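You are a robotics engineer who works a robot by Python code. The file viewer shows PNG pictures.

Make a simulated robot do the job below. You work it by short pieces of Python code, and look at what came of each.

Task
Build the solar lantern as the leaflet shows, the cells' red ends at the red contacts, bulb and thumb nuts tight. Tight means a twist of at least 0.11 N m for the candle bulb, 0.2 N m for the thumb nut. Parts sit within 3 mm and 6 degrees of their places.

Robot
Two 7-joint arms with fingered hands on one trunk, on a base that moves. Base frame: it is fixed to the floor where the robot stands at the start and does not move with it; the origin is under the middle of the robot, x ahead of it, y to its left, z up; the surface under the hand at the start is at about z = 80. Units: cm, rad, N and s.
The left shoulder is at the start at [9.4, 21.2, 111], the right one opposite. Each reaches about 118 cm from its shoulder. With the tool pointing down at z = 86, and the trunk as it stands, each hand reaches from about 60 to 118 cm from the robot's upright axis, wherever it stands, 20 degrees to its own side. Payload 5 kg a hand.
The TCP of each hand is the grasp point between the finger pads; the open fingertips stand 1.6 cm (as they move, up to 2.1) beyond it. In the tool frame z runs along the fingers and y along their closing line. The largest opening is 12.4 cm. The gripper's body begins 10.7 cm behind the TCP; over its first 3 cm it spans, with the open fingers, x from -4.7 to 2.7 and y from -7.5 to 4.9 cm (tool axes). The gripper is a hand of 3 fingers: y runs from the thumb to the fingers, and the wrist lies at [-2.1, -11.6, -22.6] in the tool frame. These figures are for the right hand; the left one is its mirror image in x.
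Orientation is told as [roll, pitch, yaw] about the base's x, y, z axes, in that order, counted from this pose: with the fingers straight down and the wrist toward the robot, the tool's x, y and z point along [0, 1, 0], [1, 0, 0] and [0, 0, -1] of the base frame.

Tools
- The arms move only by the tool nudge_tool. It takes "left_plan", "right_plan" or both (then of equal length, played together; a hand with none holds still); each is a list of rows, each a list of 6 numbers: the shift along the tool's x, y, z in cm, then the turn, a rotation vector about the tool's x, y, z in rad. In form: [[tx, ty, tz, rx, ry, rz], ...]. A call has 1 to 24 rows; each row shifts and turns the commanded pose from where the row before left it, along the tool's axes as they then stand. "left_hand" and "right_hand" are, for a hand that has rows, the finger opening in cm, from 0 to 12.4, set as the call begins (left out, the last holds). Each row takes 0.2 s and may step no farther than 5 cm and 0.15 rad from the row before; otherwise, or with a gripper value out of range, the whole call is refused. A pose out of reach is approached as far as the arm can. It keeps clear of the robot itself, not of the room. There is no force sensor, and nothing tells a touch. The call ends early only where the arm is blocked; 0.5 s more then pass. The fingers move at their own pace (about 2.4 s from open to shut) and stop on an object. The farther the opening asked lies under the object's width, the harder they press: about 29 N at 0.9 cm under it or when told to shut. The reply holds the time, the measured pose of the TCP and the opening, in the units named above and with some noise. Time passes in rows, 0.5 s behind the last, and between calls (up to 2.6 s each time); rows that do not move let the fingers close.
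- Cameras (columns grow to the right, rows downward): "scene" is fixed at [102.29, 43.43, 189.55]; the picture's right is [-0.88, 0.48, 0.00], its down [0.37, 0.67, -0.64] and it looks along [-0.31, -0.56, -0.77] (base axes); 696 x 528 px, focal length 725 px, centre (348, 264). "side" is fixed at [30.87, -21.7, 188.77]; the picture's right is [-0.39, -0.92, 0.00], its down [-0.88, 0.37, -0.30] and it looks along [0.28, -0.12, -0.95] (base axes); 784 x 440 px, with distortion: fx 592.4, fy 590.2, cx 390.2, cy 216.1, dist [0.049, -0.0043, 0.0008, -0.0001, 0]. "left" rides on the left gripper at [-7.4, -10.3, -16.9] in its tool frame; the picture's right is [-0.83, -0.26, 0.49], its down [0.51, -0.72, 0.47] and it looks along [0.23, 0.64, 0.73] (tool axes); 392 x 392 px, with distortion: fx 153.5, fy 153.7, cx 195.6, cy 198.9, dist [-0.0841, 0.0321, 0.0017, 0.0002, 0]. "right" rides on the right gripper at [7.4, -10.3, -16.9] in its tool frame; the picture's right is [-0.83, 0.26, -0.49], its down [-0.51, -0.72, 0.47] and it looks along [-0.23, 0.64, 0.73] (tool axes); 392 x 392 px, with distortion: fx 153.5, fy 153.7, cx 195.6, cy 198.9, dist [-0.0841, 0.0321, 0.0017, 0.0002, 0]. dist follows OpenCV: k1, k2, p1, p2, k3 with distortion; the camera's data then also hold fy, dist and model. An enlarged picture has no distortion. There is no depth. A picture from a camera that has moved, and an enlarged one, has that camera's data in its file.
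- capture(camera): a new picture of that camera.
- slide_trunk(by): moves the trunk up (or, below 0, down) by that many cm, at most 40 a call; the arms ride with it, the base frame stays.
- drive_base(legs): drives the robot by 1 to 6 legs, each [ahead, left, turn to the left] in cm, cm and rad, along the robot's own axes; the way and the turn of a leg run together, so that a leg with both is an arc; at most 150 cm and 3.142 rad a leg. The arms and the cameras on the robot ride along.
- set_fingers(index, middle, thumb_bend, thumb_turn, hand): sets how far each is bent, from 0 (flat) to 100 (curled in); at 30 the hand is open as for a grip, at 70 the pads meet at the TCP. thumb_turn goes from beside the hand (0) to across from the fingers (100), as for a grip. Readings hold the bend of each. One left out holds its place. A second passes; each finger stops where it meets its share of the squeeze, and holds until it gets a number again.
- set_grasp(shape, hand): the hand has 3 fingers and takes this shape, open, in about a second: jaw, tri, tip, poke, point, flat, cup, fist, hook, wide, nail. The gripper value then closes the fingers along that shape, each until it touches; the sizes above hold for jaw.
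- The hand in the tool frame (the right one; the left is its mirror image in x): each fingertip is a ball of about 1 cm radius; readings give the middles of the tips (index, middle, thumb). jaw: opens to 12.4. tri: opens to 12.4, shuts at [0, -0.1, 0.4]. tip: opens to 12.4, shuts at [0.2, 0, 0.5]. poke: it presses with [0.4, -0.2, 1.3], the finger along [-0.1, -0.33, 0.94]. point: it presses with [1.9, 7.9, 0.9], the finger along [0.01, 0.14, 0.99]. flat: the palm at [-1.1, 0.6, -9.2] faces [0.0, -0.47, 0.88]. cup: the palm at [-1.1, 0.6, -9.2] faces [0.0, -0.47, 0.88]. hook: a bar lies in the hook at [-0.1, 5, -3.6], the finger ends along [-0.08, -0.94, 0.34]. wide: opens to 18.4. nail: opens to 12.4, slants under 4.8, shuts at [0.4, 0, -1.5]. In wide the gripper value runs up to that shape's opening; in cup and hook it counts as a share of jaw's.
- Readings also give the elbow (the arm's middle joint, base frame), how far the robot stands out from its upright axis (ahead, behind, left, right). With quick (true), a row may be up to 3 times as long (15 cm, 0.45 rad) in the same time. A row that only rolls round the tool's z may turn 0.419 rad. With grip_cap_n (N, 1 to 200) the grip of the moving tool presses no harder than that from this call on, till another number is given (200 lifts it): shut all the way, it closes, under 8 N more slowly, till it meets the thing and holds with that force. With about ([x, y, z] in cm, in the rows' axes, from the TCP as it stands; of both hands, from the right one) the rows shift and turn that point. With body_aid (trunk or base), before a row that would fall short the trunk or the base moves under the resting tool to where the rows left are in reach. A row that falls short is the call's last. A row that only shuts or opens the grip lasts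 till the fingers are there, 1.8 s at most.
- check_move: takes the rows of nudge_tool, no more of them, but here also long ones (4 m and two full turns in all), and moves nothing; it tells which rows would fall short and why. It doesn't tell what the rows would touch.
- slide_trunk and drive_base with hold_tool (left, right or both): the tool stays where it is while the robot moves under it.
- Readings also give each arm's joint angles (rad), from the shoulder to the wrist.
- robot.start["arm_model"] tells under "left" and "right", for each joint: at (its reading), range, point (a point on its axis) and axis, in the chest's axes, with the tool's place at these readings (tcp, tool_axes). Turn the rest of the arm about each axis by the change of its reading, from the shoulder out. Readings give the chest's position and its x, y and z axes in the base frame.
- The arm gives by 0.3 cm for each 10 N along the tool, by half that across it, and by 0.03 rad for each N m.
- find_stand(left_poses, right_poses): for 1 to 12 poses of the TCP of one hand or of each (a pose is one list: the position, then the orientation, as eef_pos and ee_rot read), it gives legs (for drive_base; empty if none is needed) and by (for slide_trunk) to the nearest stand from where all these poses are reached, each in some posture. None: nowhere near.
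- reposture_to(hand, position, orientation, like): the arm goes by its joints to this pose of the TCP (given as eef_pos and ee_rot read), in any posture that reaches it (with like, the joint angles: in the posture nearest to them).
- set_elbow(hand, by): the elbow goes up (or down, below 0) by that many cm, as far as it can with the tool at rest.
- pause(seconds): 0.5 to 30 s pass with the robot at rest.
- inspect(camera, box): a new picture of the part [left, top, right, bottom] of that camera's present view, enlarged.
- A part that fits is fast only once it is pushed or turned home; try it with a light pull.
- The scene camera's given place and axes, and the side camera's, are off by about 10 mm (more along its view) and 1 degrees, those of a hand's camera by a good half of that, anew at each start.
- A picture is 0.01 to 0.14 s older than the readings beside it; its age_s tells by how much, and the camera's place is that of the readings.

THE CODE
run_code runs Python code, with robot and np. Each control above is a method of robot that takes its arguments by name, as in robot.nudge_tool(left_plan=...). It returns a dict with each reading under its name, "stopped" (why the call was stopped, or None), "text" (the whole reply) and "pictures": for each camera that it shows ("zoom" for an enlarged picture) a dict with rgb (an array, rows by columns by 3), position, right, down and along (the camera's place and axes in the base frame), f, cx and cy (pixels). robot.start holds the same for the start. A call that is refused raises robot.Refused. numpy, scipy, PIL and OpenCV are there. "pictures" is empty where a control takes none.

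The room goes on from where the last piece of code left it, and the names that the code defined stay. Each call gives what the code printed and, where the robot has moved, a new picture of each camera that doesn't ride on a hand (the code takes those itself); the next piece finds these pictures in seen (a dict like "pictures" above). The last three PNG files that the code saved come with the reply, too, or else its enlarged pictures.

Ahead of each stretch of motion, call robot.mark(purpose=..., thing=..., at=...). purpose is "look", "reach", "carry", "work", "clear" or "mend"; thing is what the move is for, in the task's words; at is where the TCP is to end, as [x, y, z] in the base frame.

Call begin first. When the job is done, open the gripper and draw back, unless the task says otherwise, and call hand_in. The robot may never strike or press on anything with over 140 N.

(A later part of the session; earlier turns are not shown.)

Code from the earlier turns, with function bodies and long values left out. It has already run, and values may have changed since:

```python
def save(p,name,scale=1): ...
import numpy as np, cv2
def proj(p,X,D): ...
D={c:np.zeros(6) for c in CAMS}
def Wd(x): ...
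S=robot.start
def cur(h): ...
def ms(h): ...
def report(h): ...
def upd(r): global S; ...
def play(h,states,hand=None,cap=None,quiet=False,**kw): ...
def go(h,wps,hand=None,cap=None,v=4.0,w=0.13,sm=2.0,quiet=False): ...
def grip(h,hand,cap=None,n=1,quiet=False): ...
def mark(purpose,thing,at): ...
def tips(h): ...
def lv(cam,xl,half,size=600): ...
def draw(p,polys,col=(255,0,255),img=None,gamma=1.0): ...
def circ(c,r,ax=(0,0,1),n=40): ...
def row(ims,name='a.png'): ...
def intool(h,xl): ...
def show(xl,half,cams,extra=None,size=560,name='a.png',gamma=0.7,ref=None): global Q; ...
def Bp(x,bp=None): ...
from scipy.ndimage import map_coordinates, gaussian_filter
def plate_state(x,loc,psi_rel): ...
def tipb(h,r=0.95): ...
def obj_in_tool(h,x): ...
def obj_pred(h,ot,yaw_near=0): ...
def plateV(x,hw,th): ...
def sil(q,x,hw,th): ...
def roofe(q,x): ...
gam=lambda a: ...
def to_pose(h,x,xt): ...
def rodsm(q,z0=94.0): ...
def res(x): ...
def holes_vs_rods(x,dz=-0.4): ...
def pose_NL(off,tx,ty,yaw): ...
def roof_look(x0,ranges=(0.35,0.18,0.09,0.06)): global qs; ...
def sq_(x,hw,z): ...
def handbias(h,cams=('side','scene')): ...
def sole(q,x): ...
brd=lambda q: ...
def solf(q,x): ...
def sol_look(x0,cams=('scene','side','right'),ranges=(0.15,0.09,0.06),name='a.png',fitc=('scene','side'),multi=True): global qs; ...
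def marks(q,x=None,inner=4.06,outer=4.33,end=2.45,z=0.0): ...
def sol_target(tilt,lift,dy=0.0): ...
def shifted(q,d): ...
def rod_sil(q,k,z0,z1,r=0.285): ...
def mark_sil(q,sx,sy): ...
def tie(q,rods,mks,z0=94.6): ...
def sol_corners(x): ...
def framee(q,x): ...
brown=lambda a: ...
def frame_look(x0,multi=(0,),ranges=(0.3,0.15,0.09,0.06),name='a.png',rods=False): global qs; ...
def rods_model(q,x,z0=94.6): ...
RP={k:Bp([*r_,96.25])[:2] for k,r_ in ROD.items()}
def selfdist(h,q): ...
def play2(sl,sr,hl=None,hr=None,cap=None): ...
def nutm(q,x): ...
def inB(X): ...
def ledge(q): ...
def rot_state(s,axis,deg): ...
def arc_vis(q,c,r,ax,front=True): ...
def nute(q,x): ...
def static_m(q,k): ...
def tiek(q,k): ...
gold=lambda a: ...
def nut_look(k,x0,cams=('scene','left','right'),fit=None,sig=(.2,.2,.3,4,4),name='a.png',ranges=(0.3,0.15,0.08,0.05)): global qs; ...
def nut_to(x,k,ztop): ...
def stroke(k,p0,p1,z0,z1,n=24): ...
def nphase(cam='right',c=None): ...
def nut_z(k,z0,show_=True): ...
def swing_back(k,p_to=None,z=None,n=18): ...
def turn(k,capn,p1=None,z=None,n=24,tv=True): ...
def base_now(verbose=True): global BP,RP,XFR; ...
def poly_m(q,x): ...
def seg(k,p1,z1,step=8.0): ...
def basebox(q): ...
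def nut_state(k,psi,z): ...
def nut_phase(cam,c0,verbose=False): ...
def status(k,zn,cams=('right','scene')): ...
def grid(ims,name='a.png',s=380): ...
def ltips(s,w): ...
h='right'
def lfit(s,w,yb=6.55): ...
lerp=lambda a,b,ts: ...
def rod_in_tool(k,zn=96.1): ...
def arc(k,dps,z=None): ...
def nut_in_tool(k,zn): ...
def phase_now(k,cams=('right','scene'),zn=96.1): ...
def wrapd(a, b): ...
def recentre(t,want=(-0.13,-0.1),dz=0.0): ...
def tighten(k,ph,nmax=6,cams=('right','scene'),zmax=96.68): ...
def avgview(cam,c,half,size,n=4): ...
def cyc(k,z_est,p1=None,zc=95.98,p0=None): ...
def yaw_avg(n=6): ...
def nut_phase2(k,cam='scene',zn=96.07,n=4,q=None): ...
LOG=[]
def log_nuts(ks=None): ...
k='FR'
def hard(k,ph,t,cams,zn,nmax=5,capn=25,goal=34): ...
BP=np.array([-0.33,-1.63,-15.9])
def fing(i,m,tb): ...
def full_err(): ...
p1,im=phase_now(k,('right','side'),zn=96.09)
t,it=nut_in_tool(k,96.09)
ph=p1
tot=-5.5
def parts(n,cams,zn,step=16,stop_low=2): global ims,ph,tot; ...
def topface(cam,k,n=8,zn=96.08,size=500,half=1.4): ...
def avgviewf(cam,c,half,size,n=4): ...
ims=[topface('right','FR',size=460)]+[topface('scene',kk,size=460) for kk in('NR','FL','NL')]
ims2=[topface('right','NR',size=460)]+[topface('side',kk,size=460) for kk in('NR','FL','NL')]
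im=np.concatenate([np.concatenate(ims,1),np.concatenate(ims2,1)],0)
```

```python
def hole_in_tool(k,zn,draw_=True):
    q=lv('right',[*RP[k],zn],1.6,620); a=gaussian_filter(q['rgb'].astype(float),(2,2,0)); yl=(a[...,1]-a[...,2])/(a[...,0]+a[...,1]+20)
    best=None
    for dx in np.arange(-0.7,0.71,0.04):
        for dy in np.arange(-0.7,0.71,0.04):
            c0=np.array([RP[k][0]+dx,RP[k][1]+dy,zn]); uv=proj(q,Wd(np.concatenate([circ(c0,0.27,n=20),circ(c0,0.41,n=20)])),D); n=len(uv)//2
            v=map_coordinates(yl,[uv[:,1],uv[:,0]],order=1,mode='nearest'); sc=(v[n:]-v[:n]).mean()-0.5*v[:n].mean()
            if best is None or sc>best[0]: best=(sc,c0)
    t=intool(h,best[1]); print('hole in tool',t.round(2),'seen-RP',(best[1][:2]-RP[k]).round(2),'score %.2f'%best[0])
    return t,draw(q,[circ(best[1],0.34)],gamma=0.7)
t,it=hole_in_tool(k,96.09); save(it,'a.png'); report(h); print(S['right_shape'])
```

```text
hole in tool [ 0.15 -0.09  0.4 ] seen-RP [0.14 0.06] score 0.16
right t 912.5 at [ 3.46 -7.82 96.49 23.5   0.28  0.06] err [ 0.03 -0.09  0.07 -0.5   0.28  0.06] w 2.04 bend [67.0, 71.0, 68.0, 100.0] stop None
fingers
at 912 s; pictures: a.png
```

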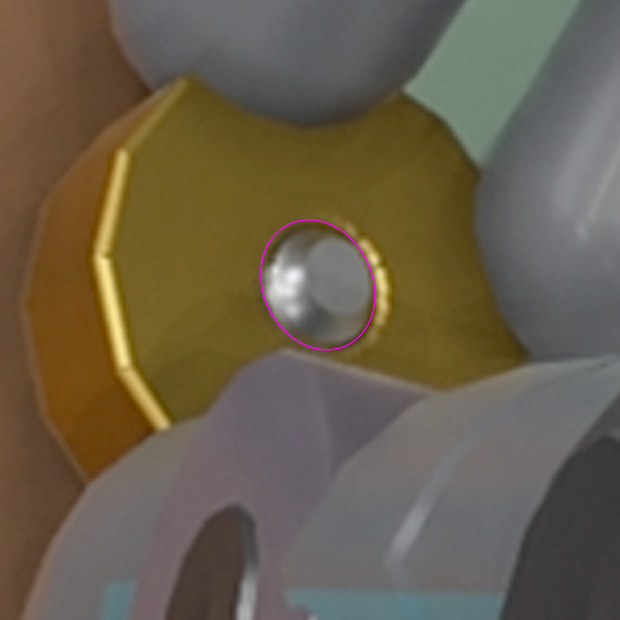

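```python
import inspect as _i
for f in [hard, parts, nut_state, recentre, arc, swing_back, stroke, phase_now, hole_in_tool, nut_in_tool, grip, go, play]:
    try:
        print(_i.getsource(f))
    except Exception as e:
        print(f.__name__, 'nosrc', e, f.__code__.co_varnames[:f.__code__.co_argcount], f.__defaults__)
print(cur('right'), ms('right'))
print(BP, RP)
```

```text
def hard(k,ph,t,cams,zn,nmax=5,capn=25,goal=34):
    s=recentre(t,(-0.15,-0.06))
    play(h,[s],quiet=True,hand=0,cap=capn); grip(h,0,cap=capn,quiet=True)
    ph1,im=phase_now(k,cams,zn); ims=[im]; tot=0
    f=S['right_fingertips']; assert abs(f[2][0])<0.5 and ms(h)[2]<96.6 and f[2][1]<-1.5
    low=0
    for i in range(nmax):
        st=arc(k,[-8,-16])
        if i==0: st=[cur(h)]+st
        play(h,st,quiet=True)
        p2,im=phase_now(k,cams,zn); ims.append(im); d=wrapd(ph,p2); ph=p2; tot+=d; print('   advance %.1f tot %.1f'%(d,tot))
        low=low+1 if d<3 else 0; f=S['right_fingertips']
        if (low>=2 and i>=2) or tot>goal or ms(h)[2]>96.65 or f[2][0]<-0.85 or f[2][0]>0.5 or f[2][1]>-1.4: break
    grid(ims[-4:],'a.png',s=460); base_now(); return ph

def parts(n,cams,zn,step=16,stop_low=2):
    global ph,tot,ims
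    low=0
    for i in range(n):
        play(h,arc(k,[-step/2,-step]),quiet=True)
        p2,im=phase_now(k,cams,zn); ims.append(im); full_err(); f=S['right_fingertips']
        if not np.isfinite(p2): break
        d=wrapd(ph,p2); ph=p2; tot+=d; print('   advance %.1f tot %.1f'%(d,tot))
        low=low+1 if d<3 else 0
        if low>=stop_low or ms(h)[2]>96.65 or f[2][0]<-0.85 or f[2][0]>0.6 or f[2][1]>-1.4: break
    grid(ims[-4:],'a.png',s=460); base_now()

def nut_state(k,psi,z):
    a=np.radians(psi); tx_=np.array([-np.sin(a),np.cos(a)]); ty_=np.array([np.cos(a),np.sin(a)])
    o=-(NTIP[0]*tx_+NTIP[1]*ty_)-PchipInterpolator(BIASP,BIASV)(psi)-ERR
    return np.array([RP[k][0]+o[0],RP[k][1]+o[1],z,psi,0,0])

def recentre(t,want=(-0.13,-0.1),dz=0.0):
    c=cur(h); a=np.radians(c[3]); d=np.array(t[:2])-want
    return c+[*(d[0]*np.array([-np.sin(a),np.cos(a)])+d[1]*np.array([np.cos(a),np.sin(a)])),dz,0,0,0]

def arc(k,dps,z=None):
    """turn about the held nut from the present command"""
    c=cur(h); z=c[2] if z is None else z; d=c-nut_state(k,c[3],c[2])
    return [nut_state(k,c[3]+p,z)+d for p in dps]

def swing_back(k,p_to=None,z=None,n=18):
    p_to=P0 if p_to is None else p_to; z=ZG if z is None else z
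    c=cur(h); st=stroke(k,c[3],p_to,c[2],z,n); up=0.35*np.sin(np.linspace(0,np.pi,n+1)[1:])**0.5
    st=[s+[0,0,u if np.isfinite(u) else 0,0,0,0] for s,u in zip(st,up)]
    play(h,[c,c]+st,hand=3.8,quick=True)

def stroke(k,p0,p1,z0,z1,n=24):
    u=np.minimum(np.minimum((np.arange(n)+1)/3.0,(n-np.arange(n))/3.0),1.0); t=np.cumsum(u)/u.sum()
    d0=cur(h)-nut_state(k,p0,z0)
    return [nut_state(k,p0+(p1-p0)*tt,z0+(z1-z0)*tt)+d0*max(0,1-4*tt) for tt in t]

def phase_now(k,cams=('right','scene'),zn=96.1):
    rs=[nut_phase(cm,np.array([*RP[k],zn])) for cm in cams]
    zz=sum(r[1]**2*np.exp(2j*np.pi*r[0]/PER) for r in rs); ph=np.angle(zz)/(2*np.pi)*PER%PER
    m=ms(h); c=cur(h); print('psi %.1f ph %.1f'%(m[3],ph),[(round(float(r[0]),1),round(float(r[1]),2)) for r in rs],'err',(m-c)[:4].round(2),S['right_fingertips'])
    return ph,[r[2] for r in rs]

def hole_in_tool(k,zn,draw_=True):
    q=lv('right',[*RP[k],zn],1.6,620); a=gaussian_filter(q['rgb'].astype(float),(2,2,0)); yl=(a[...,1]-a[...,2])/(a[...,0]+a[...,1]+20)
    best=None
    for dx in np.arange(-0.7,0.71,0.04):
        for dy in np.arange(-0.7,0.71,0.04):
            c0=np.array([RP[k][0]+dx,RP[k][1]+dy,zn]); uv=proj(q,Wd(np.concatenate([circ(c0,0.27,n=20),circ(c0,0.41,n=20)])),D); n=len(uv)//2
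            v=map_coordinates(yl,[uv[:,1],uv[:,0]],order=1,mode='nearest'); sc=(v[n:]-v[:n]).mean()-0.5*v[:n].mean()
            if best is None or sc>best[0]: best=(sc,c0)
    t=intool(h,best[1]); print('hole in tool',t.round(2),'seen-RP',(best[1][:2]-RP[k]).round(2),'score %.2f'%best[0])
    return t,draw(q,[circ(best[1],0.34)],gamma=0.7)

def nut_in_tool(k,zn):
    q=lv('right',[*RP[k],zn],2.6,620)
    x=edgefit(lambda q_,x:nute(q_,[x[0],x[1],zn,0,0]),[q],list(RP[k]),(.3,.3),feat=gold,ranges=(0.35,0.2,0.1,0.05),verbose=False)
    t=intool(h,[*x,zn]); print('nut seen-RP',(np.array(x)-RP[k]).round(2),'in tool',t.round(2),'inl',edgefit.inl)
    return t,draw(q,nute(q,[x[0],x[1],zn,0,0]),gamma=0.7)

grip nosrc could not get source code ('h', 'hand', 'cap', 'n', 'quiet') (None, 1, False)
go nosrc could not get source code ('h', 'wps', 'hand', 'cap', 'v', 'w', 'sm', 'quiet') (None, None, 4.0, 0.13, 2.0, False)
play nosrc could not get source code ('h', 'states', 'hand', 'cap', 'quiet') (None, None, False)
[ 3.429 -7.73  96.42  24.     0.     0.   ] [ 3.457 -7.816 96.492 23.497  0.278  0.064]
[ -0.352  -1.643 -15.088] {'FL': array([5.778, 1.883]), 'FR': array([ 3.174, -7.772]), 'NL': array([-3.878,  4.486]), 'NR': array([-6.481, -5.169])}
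at 912 s; pictures: none, as the robot has not moved
```

```python
h='right';k='FR'
ph,im=phase_now(k,('right','scene'),96.1)
t,im2=hole_in_tool(k,96.1)
a=robot.capture(camera='scene')['pictures']['scene']['rgb']; b=robot.capture(camera='side')['pictures']['side']['rgb']; c_=robot.capture(camera='right')['pictures']['right']['rgb']
from PIL import Image
grid([im2,a,b,c_],'a.png',s=600)
print(S['right_fingertips'], {kk:S[kk] for kk in S if 'right' in kk})
```

```text
psi 23.5 ph 4.6 [(4.8, 0.15), (4.4, 0.13)] err [ 0.03 -0.09  0.07 -0.5 ] [[0.93, 1.39, 0.52], [-1.44, 0.93, 0.31], [0.02, -1.98, 0.54]]
hole in tool [ 0.15 -0.09  0.39] seen-RP [0.14 0.06] score 0.16
Traceback (most recent call last):
  File "code275", line 6, in <module>
    grid([im2,a,b,c_],'a.png',s=600)
    ~~~~^^^^^^^^^^^^^^^^^^^^^^^^^^^^
  File "code180", line 30, in grid
    def grid(ims,name='a.png',s=380): save(np.concatenate([np.concatenate([cv2.resize(i[j],(s,s),interpolation=cv2.INTER_AREA) for i in ims],1) for j in range(len(ims[0]))],0),name)
                                                                                      ~^^^
IndexError: index 392 is out of bounds for axis 0 with size 392
at 912 s; pictures: 4364_zoom.png, 4366_zoom.png, 4369_zoom.png
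```

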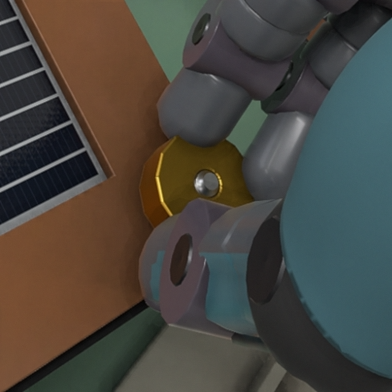

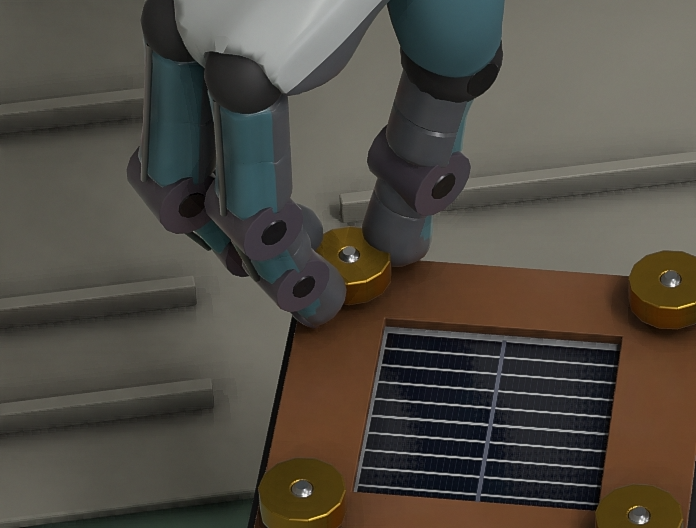

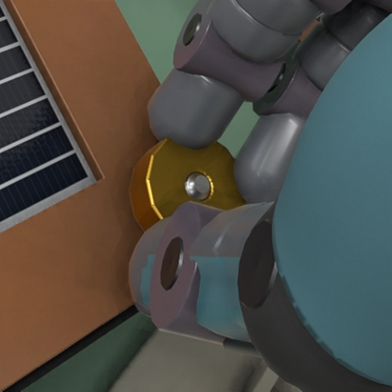

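```python
mark('work','thumb nut',[*RP[k],96.4])
c=cur(h)
s1=recentre(t,(-0.18,-0.07))
d=s1-nut_state(k,c[3],c[2])
st=[c+[0,0,0.15,0,0,0],c+[0,0,0.3,0,0,0]]+[nut_state(k,c[3]+p,96.42+u)+d for p,u in [(3,0.35),(8,0.3),(12,0.15),(14,0.0)]]
play(h,st,hand=3.6,cap=25,quiet=True)
print(ms(h),cur(h),S['right_fingertips'],{kk:S[kk] for kk in S if 'shape' in kk or 'open' in kk})
t,im=hole_in_tool(k,96.1); t2,im2=nut_in_tool(k,96.1)
ph,ims_=phase_now(k,('right','scene'),96.1)
grid([[im],[im2]],'a.png',s=600)
```

```text
[ 3.07  -7.412 96.529 37.682 -0.034  0.074] [ 3.198 -7.4   96.42  38.     0.     0.   ] [[0.68, 2.78, 0.54], [-1.51, 2.82, 0.45], [-0.02, -2.88, 0.39]] {'left_shape': 'tip', 'right_shape': 'jaw'}
hole in tool [-0.31 -0.08  0.43] seen-RP [0.02 0.06] score 0.20
nut seen-RP [0.04 0.05] in tool [-0.33 -0.07  0.43] inl 53
psi 37.7 ph 4.2 [(4.1, 0.14), (4.3, 0.11)] err [-0.13 -0.01  0.11 -0.32] [[0.68, 2.78, 0.54], [-1.51, 2.82, 0.45], [-0.02, -2.88, 0.39]]
at 914 s; pictures: scene, side, a.png
```

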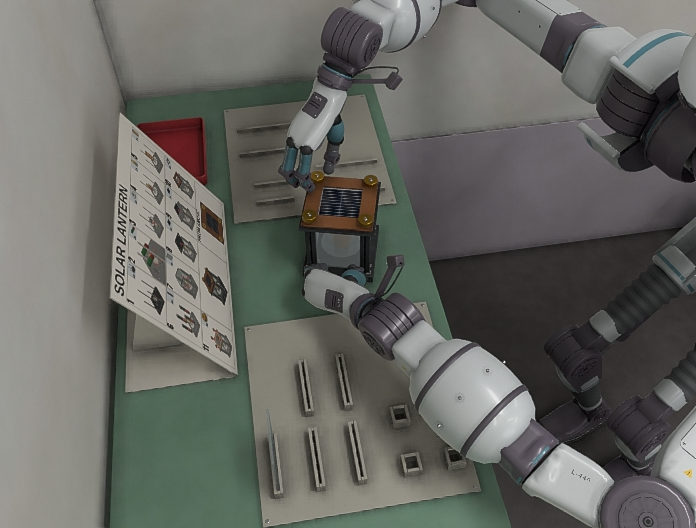

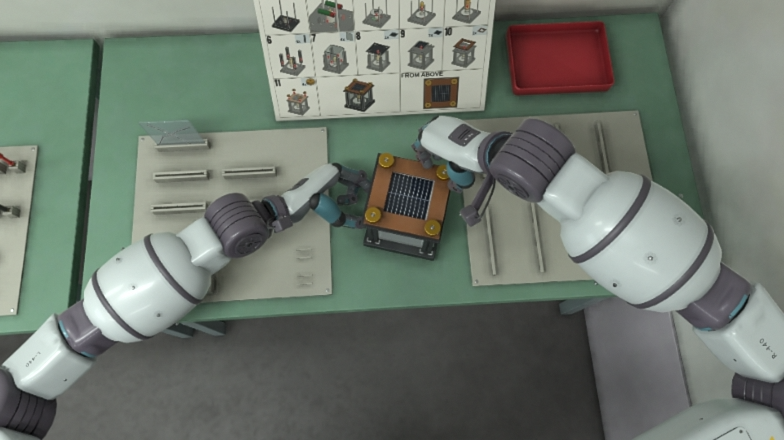

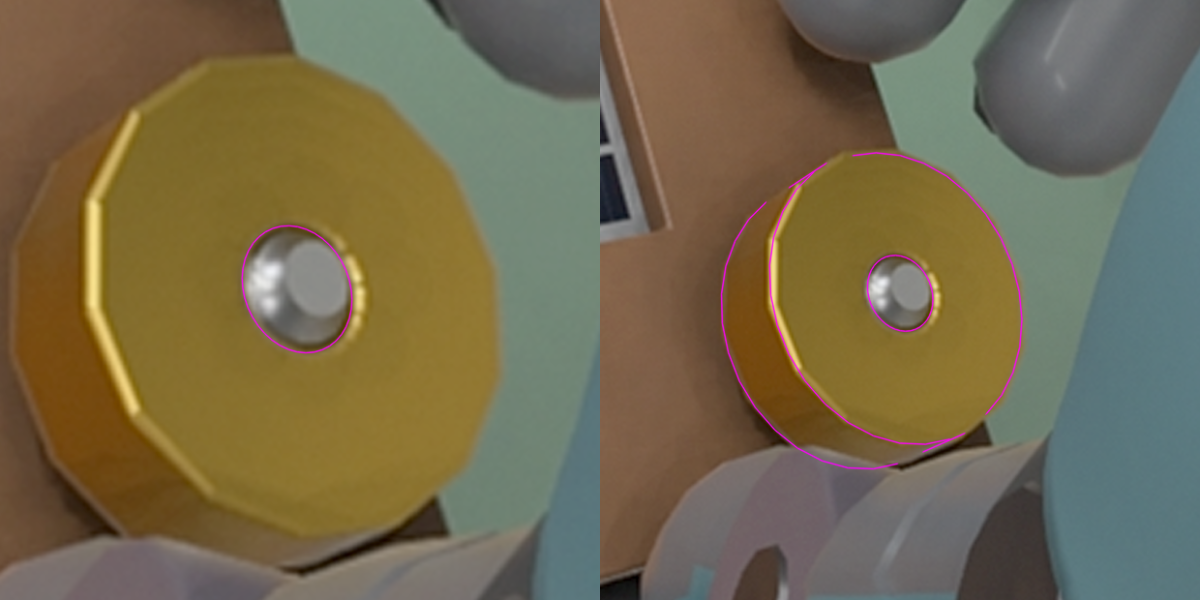

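```python
s=recentre((t+t2)/2,(-0.18,-0.07),dz=-0.17)
play(h,[s],quiet=True,hand=0,cap=25); grip(h,0,cap=25,quiet=True)
ph1,im=phase_now(k,('right','scene'),96.1); ims=[im]; tot=0
print(ms(h)); full_err()
t,imh=hole_in_tool(k,96.1)
grid([[imh],[im[1]]],'a.png',s=600)
```

```text
psi 37.7 ph 3.6 [(3.5, 0.13), (4.7, 0.05)] err [ 0.02  0.19  0.25 -0.3 ] [[0.92, 1.51, 0.69], [-1.59, 1.19, 0.71], [0.0, -2.64, 0.42]]
[ 3.297 -7.331 96.497 37.703  0.193 -0.252]
   tool err x 0.14 y 0.13 z 0.25  twist -0.24 yaw -0.30 bend [65.0, 67.0, 61.0, 100.0]
hole in tool [-0.21 -0.29  0.4 ] seen-RP [0.02 0.1 ] score 0.19
at 916 s; pictures: scene, side, a.png
```

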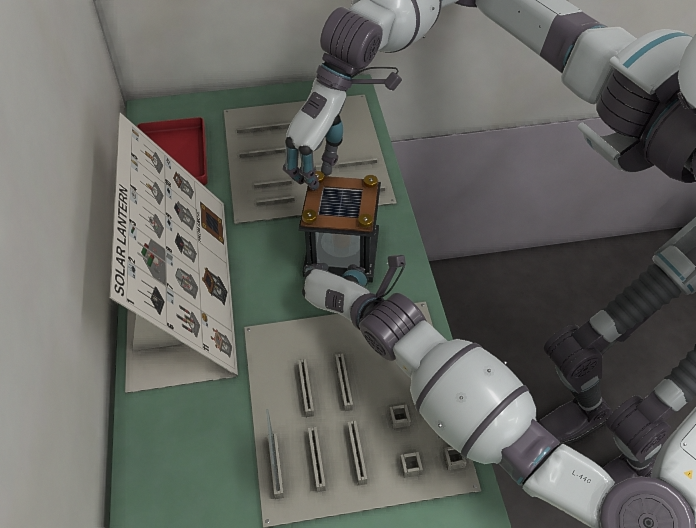

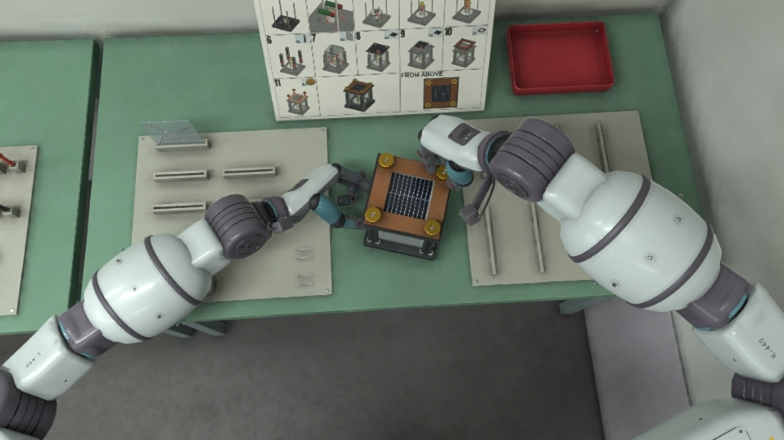

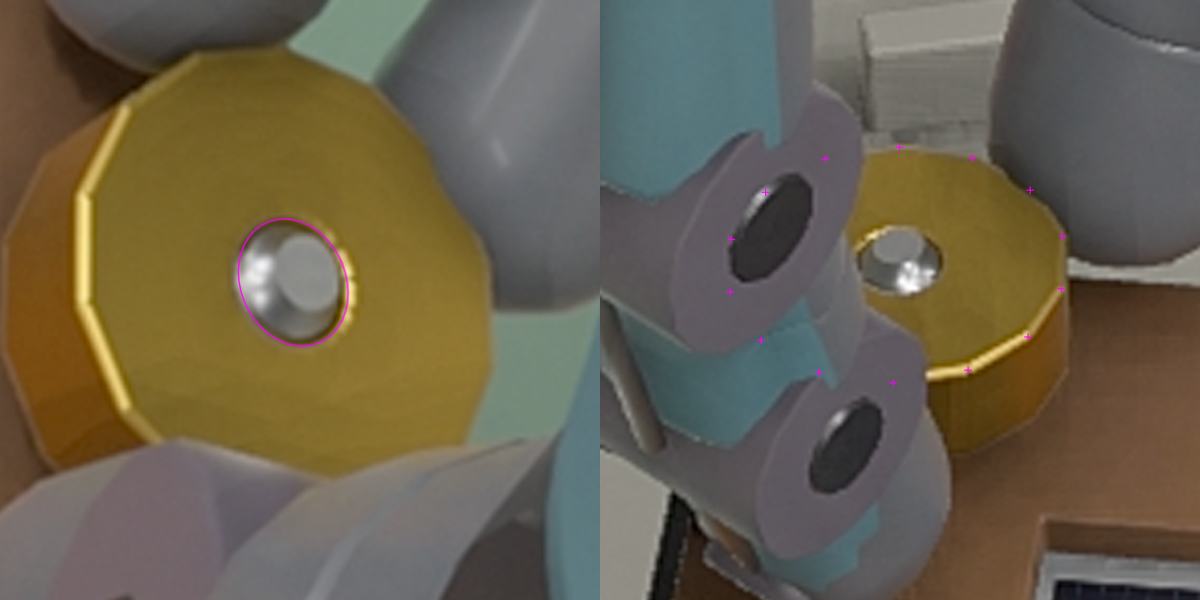

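```python
ph=3.9
parts(3,('right','scene'),96.1,stop_low=3)
```

```text
psi 21.9 ph 19.2 [(18.8, 0.19), (19.9, 0.16)] err [-0.25  0.03  0.21 -0.1 ] [[1.03, 0.65, 0.52], [-1.67, 0.72, 0.56], [-0.13, -1.87, 0.5]]
   tool err x 0.13 y -0.22 z 0.21  twist -0.12 yaw -0.10 bend [70.0, 70.0, 65.0, 100.0]
   advance 10.4 tot 10.4
psi 5.5 ph nan [(0.0, nan), (1.6, 0.17)] err [-0.45 -0.23  0.37 -0.53] [[0.84, -0.28, 0.15], [-1.69, 0.52, 0.4], [-0.35, 0.16, -0.3]]
   tool err x -0.18 y -0.48 z 0.37  twist -0.43 yaw -0.53 bend [73.0, 71.0, 72.0, 100.0]
BP [ -0.34  -1.62 -15.28] 121 frame [ -0.28  -1.63 -15.74]
at 918 s; pictures: scene, side, a.png
```

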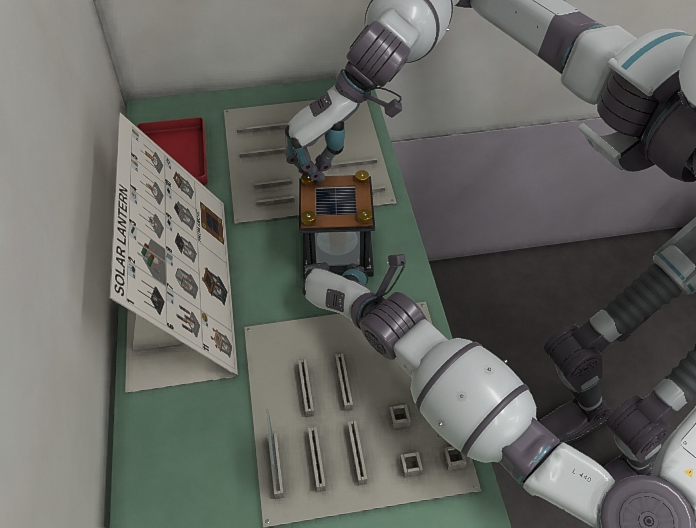

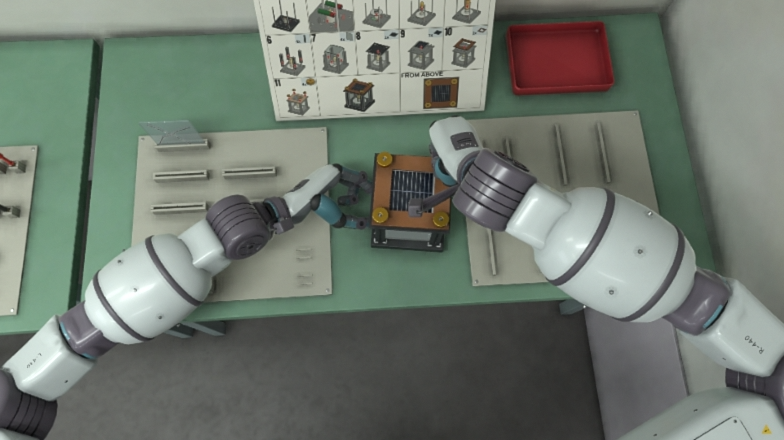

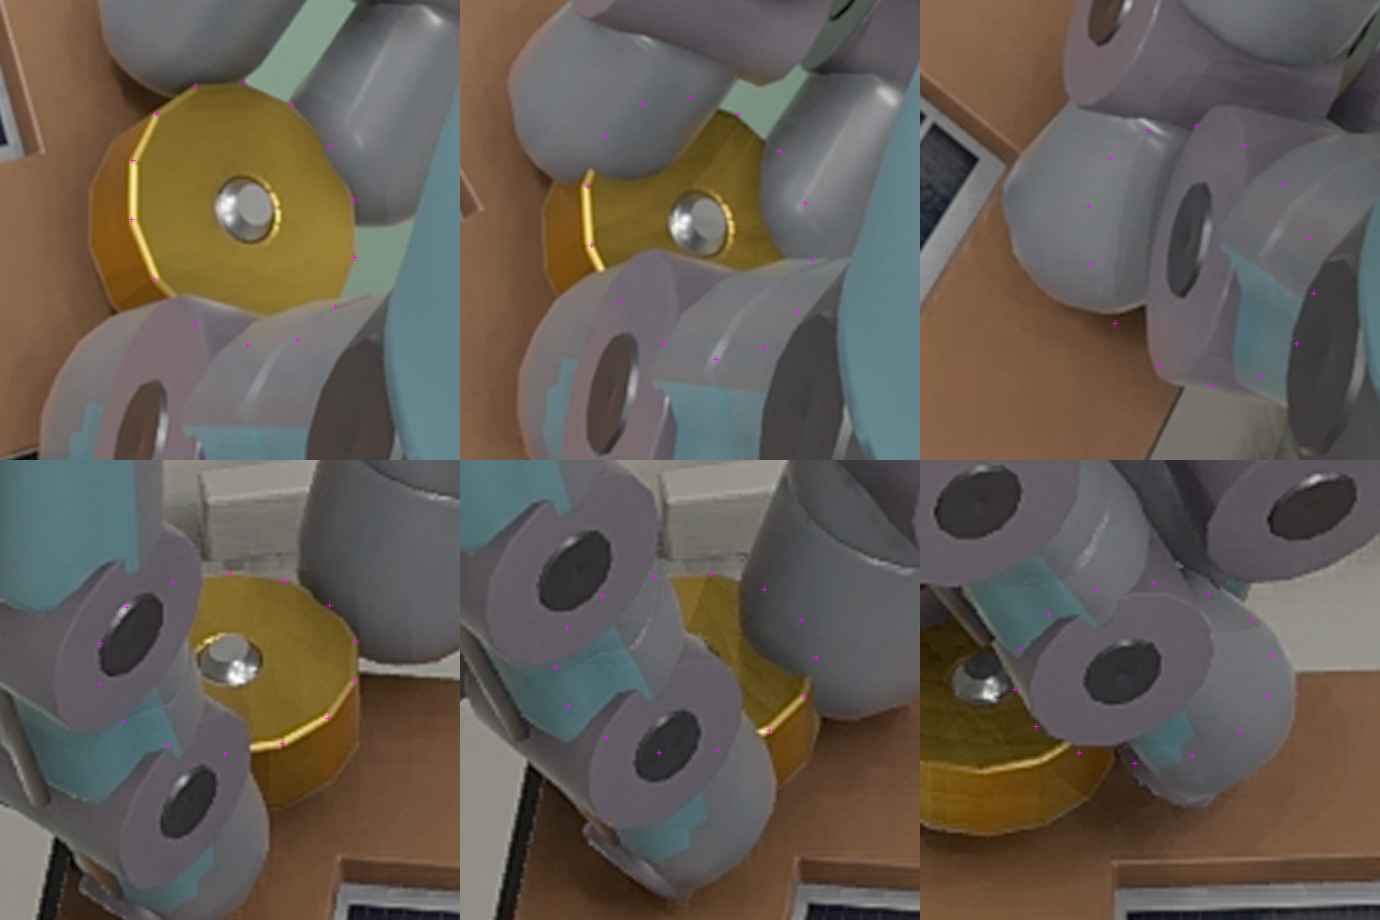

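```python
BP[:]=[0.5,-1.4,-7.5]
base_now(); base_now()
print(RP)
for kk in RP: print(kk, intool('right',[*RP[kk],96.1]).round(2))
print(ms('right'),cur('right'),S['right_fingertips'])
print(ms('left'),cur('left'))
show([*RP['FR'],96],5,cams=('scene','right','side'),size=520,name='a.png')
```

```text
BP [ 0.53 -1.37 -6.45] 198 frame [ 0.58 -1.44 -6.48]
BP [ 0.53 -1.38 -6.46] 202 frame [ 0.58 -1.44 -6.47]
{'FL': array([6.06 , 3.029]), 'FR': array([ 4.934, -6.907]), 'NL': array([-3.877,  4.155]), 'NR': array([-5.003, -5.781])}
FL [10.52  4.09  0.57]
FR [0.74 2.02 0.54]
NL [12.59 -5.7   0.47]
NR [ 2.8  -7.76  0.45]
[ 2.989 -7.833 96.624  5.468  0.064 -0.569] [ 3.443 -7.608 96.25   6.     0.     0.   ] [[0.84, -0.28, 0.15], [-1.69, 0.52, 0.4], [-0.35, 0.16, -0.3]]
[  1.292   4.791  83.41  -13.692 -53.364  14.732] [  1.478   4.882  82.5   -13.237 -52.917  14.853]
at 918 s; pictures: a.png
```

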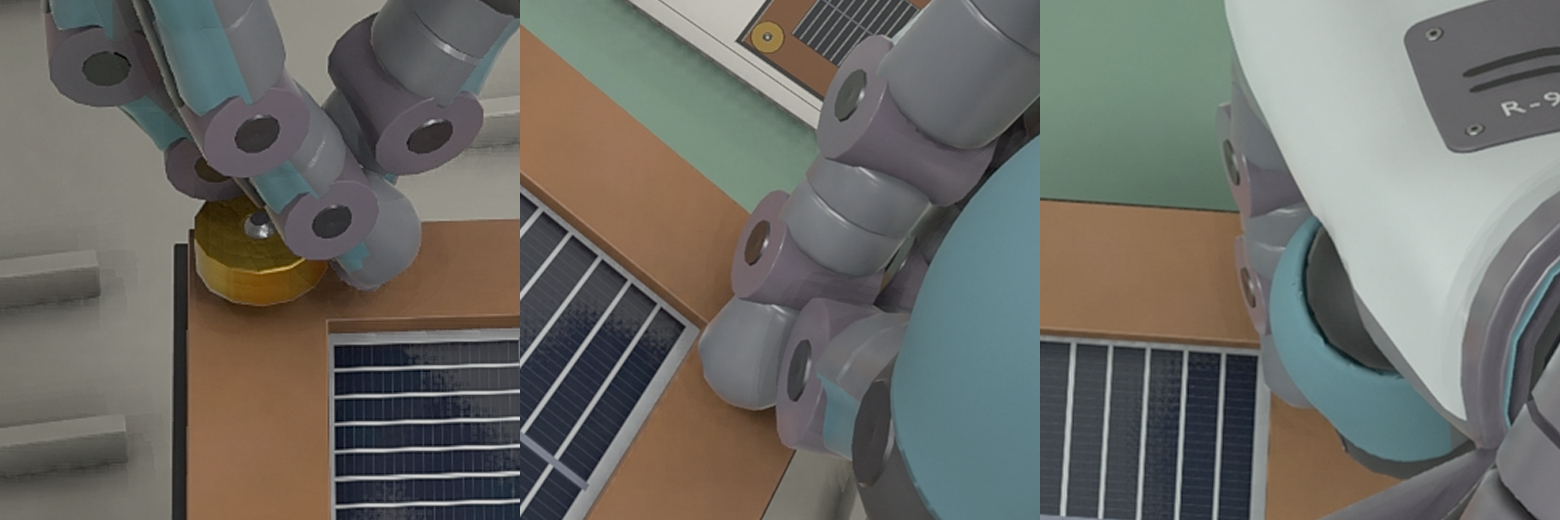

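```python
mark('mend','thumb nut',[*RP['FR'],98.2])
c=cur(h)
st=[np.array([3.05,-7.85,96.6,6,0,0.]),np.array([2.95,-7.9,97.4,6,0,0.]),np.array([3.2,-7.8,98.3,8,0,0.])]
play(h,st,quiet=True)
e=nut_state('FR',38,98.2)
play(h,lerp(cur(h),e,[0.2,0.45,0.7,0.9,1.0]),hand=3.6,quiet=True)
print(ms(h),cur(h),S['right_fingertips'])
log_nuts()
print([inB(p).round(2) for p in tips('left')], ms('left')-cur('left'))
```

```text
[ 4.767 -6.777 98.133 37.339  0.01  -0.136] [ 5.005 -6.71  98.2   38.     0.     0.   ] [[0.81, 2.68, 0.49], [-1.49, 2.79, 0.52], [-0.01, -2.82, 0.42]]
BP [ 0.53 -1.38 -6.45] 184 frame [ 0.58 -1.45 -6.47]
NR abs [np.float64(18.4), np.float64(18.6)] rel 24.9 res 0.0936
FL abs [np.float64(9.4), np.float64(7.6)] rel 15.9 res 0.0757
NL abs [np.float64(15.4), np.float64(21.6)] rel 21.9 res 0.0649
FR abs [np.float64(20.0), np.float64(17.5)] rel 0.7 res 0.0883
[array([ 2.62,  5.62, 83.21]), array([ 0.48, 11.9 , 85.64]), array([-2.63,  6.4 , 83.4 ])] [-0.154  0.14   0.975 -1.156 -0.413  0.022]
at 921 s; pictures: scene, side, 4507_zoom.png, 4509_zoom.png, 4511_zoom.png
```

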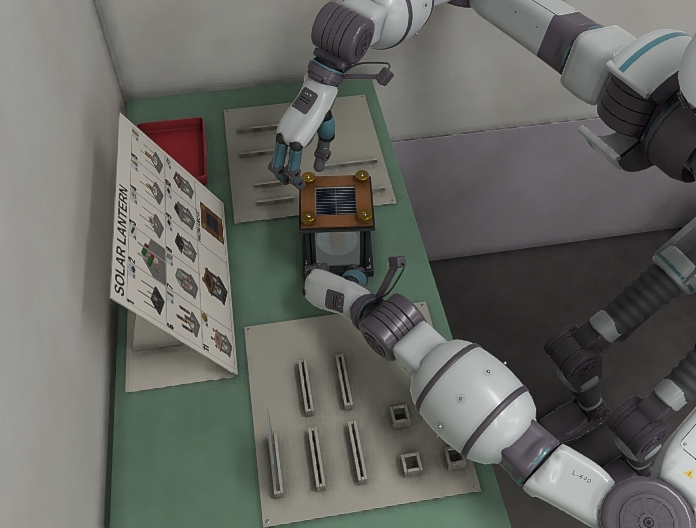

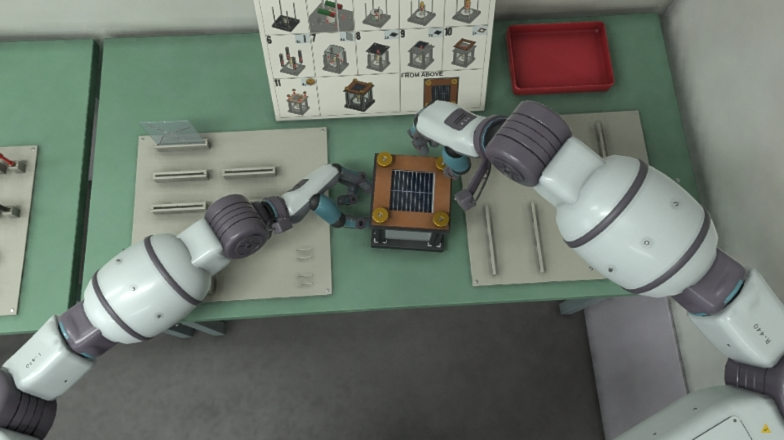

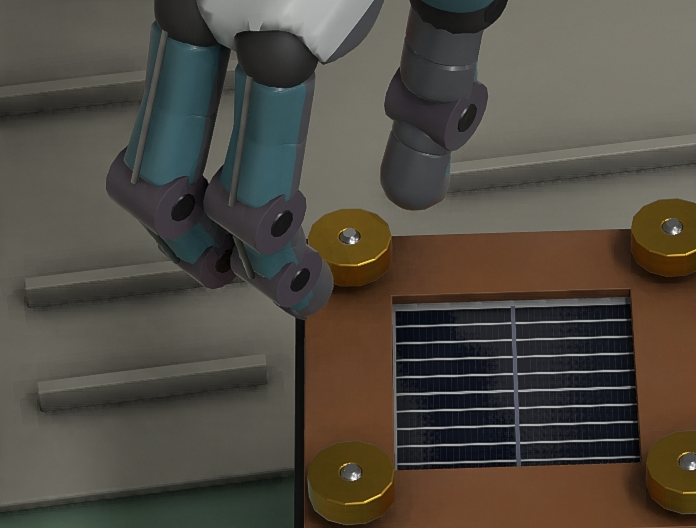

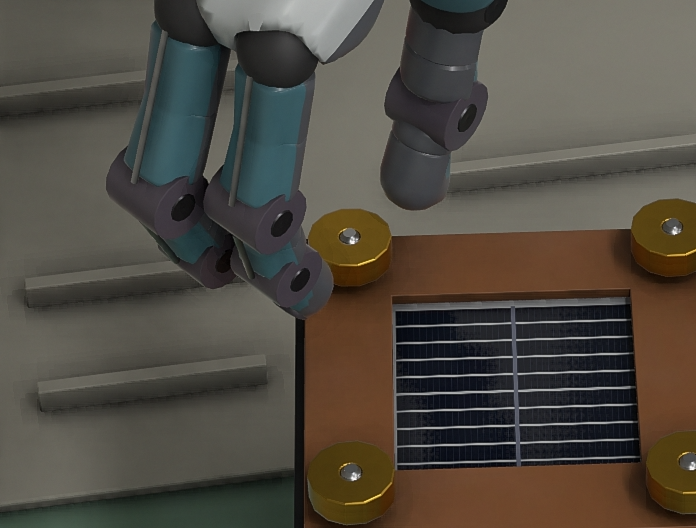

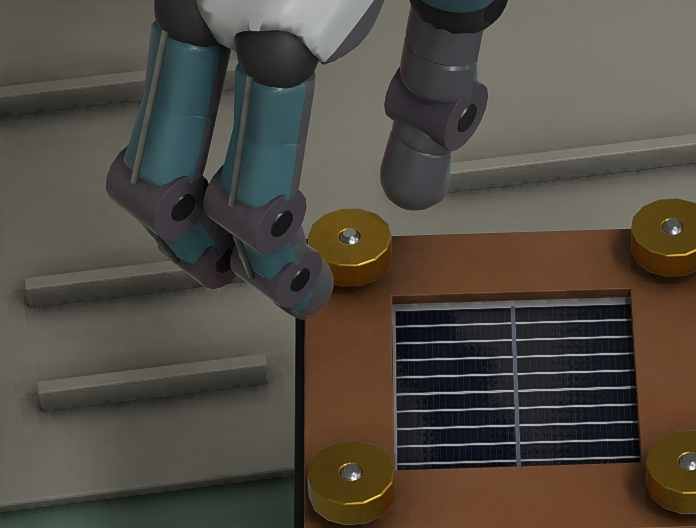

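```python
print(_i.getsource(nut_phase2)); 
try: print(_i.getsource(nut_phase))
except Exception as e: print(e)
print(LOG[-16:])
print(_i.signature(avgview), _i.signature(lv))
ims=[]
for kk in ['NR','FL','NL','FR']:
    rs=[nut_phase(cm,np.array([*RP[kk],96.08])) for cm in ('scene','side','right')]
    print(kk,[(round(float(r[0]),1),round(float(r[1]),2)) for r in rs])
    ims.append([r[2] for r in rs])
grid(ims,'a.png',s=400)
```

```text
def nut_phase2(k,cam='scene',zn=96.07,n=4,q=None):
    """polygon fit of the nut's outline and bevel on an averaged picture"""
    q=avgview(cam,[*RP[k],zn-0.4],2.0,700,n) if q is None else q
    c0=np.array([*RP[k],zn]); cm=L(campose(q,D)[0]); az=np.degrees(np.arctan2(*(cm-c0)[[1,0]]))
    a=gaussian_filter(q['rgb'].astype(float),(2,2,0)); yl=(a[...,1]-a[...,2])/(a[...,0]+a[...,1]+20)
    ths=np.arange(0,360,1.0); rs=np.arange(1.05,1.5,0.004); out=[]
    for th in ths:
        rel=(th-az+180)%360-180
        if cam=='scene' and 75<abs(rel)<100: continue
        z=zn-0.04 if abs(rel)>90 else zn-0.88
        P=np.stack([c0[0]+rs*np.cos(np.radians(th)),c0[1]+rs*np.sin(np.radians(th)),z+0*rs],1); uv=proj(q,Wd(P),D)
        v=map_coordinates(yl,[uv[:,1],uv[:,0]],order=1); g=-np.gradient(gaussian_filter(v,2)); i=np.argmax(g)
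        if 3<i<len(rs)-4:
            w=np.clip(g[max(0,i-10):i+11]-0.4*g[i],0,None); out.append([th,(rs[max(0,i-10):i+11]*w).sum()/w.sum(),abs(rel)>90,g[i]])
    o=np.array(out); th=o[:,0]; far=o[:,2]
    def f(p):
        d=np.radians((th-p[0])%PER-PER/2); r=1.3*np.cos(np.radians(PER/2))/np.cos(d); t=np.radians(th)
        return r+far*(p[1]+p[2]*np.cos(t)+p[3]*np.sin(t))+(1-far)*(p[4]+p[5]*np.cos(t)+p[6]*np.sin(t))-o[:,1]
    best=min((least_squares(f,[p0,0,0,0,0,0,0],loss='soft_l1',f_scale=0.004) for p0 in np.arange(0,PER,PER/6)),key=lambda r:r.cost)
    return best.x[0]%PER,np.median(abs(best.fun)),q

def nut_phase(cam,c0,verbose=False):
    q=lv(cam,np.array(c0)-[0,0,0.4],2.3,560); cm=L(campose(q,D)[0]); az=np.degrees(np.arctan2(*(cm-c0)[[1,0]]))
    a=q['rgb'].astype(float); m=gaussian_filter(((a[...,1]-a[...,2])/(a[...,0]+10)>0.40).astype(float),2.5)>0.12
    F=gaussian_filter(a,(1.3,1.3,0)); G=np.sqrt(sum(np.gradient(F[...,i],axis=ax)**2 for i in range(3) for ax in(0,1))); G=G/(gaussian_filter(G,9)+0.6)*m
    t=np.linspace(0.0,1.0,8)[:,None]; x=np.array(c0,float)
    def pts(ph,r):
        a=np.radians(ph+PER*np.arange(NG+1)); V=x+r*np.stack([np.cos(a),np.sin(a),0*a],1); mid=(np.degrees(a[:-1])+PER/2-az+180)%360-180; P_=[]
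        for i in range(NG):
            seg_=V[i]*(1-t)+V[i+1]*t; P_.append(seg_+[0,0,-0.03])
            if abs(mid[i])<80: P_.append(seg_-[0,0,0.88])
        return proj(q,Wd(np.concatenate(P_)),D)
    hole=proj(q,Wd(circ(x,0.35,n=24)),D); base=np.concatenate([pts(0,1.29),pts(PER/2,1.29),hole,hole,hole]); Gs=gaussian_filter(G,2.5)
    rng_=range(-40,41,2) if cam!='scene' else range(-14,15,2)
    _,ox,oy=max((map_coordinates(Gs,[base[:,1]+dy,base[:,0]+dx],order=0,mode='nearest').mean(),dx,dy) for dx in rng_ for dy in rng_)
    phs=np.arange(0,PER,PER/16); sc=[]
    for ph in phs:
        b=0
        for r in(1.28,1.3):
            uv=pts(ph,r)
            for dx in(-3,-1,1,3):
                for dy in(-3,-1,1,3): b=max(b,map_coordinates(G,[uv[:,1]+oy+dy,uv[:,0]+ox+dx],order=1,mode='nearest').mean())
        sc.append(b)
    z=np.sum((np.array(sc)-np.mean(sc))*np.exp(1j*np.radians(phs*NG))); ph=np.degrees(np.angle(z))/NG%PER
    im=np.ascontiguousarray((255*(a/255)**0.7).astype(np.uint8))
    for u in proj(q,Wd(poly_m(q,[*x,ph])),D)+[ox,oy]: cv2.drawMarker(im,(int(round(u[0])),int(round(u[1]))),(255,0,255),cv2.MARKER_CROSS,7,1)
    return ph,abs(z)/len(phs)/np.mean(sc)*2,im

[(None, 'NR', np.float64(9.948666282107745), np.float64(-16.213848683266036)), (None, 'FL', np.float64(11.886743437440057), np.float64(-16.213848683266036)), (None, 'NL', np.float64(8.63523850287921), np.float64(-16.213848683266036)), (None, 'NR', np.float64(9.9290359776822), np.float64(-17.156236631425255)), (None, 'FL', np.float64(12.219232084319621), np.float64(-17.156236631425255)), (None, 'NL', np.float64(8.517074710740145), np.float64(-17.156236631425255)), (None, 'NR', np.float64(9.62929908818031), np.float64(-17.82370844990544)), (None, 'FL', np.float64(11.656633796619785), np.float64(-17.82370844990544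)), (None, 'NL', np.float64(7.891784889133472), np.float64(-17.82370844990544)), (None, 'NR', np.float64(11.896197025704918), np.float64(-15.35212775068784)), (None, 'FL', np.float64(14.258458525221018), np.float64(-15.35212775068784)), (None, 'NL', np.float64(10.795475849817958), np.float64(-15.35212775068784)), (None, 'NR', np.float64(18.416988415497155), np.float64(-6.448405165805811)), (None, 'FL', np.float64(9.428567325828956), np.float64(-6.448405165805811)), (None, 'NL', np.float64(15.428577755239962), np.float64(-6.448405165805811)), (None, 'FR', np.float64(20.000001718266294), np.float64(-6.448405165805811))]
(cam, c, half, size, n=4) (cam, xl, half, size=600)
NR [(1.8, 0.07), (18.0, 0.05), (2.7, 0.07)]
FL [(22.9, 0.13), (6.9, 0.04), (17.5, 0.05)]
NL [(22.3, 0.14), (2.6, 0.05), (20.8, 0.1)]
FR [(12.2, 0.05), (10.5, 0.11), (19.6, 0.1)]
at 921 s; pictures: a.png
```

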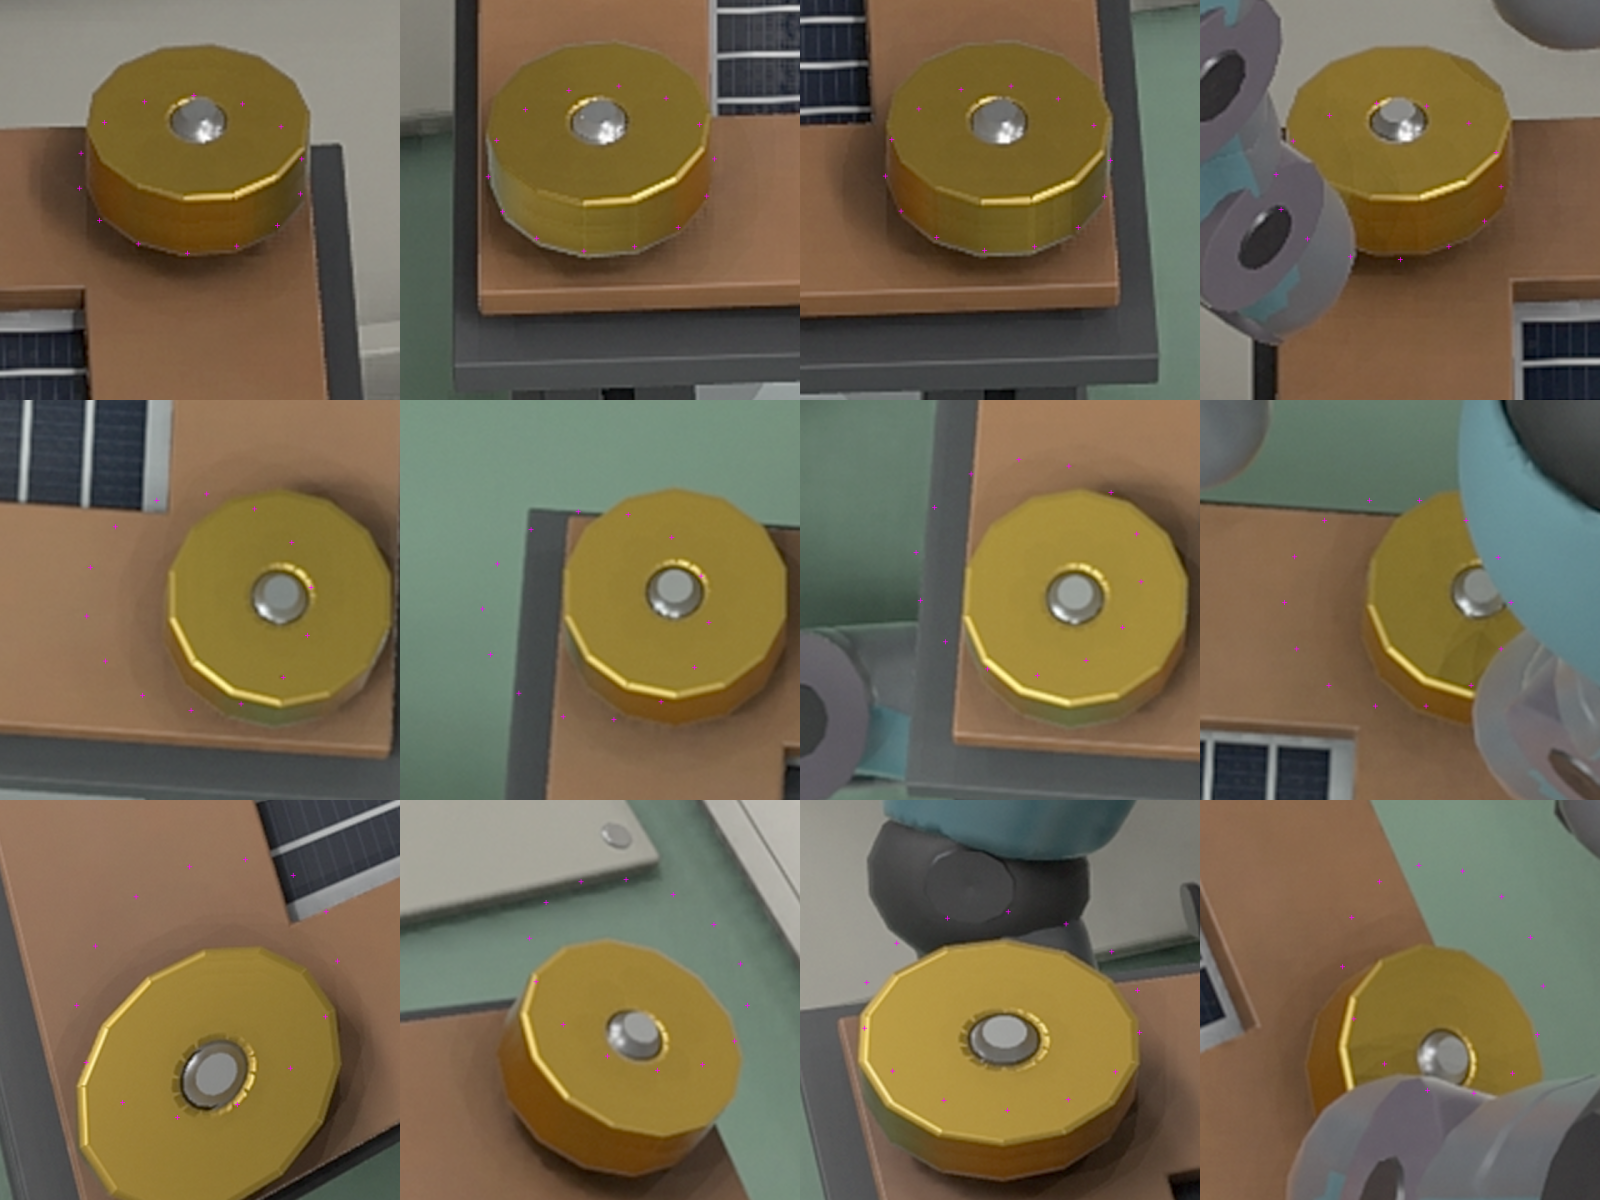

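```python
BP=np.array([0.45,-2.45,-6.5]); qs_,m_=base_now(); qs_,m_=base_now()
log_nuts()
print([inB(p).round(2) for p in tips('left')], (ms('left')-cur('left')).round(2))
row([draw(q,m_(q,BP)+ledge(q),gamma=0.7) for q in qs_],'a.png') if False else None
im1=[draw(q,m_(q,BP)+ledge(q),gamma=0.7) for q in qs_]
save(np.concatenate([cv2.resize(i,(800,800)) for i in im1],1),'a.png')
show(Bp([0,6.5,82.5]),6,cams=('scene','side','left'),size=520,name='b.png')
```

```text
BP [ 0.43 -2.25 -6.42] 400 frame [ 0.48 -2.29 -6.39]
BP [ 0.44 -2.24 -6.41] 394 frame [ 0.48 -2.29 -6.4 ]
BP [ 0.44 -2.24 -6.42] 395 frame [ 0.48 -2.29 -6.4 ]
NR abs [np.float64(22.1), np.float64(22.1)] rel 2.8 res 0.0035
FL abs [np.float64(23.6), np.float64(23.6)] rel 4.3 res 0.0035
NL abs [np.float64(20.6), np.float64(20.8)] rel 1.3 res 0.0043
FR abs [np.float64(17.6), np.float64(17.3)] rel 24.0 res 0.0039
[array([ 2.62,  6.49, 83.21]), array([ 0.48, 12.76, 85.64]), array([-2.63,  7.26, 83.4 ])] [-0.15  0.14  0.98 -1.16 -0.41  0.02]
at 921 s; pictures: a.png, b.png
```

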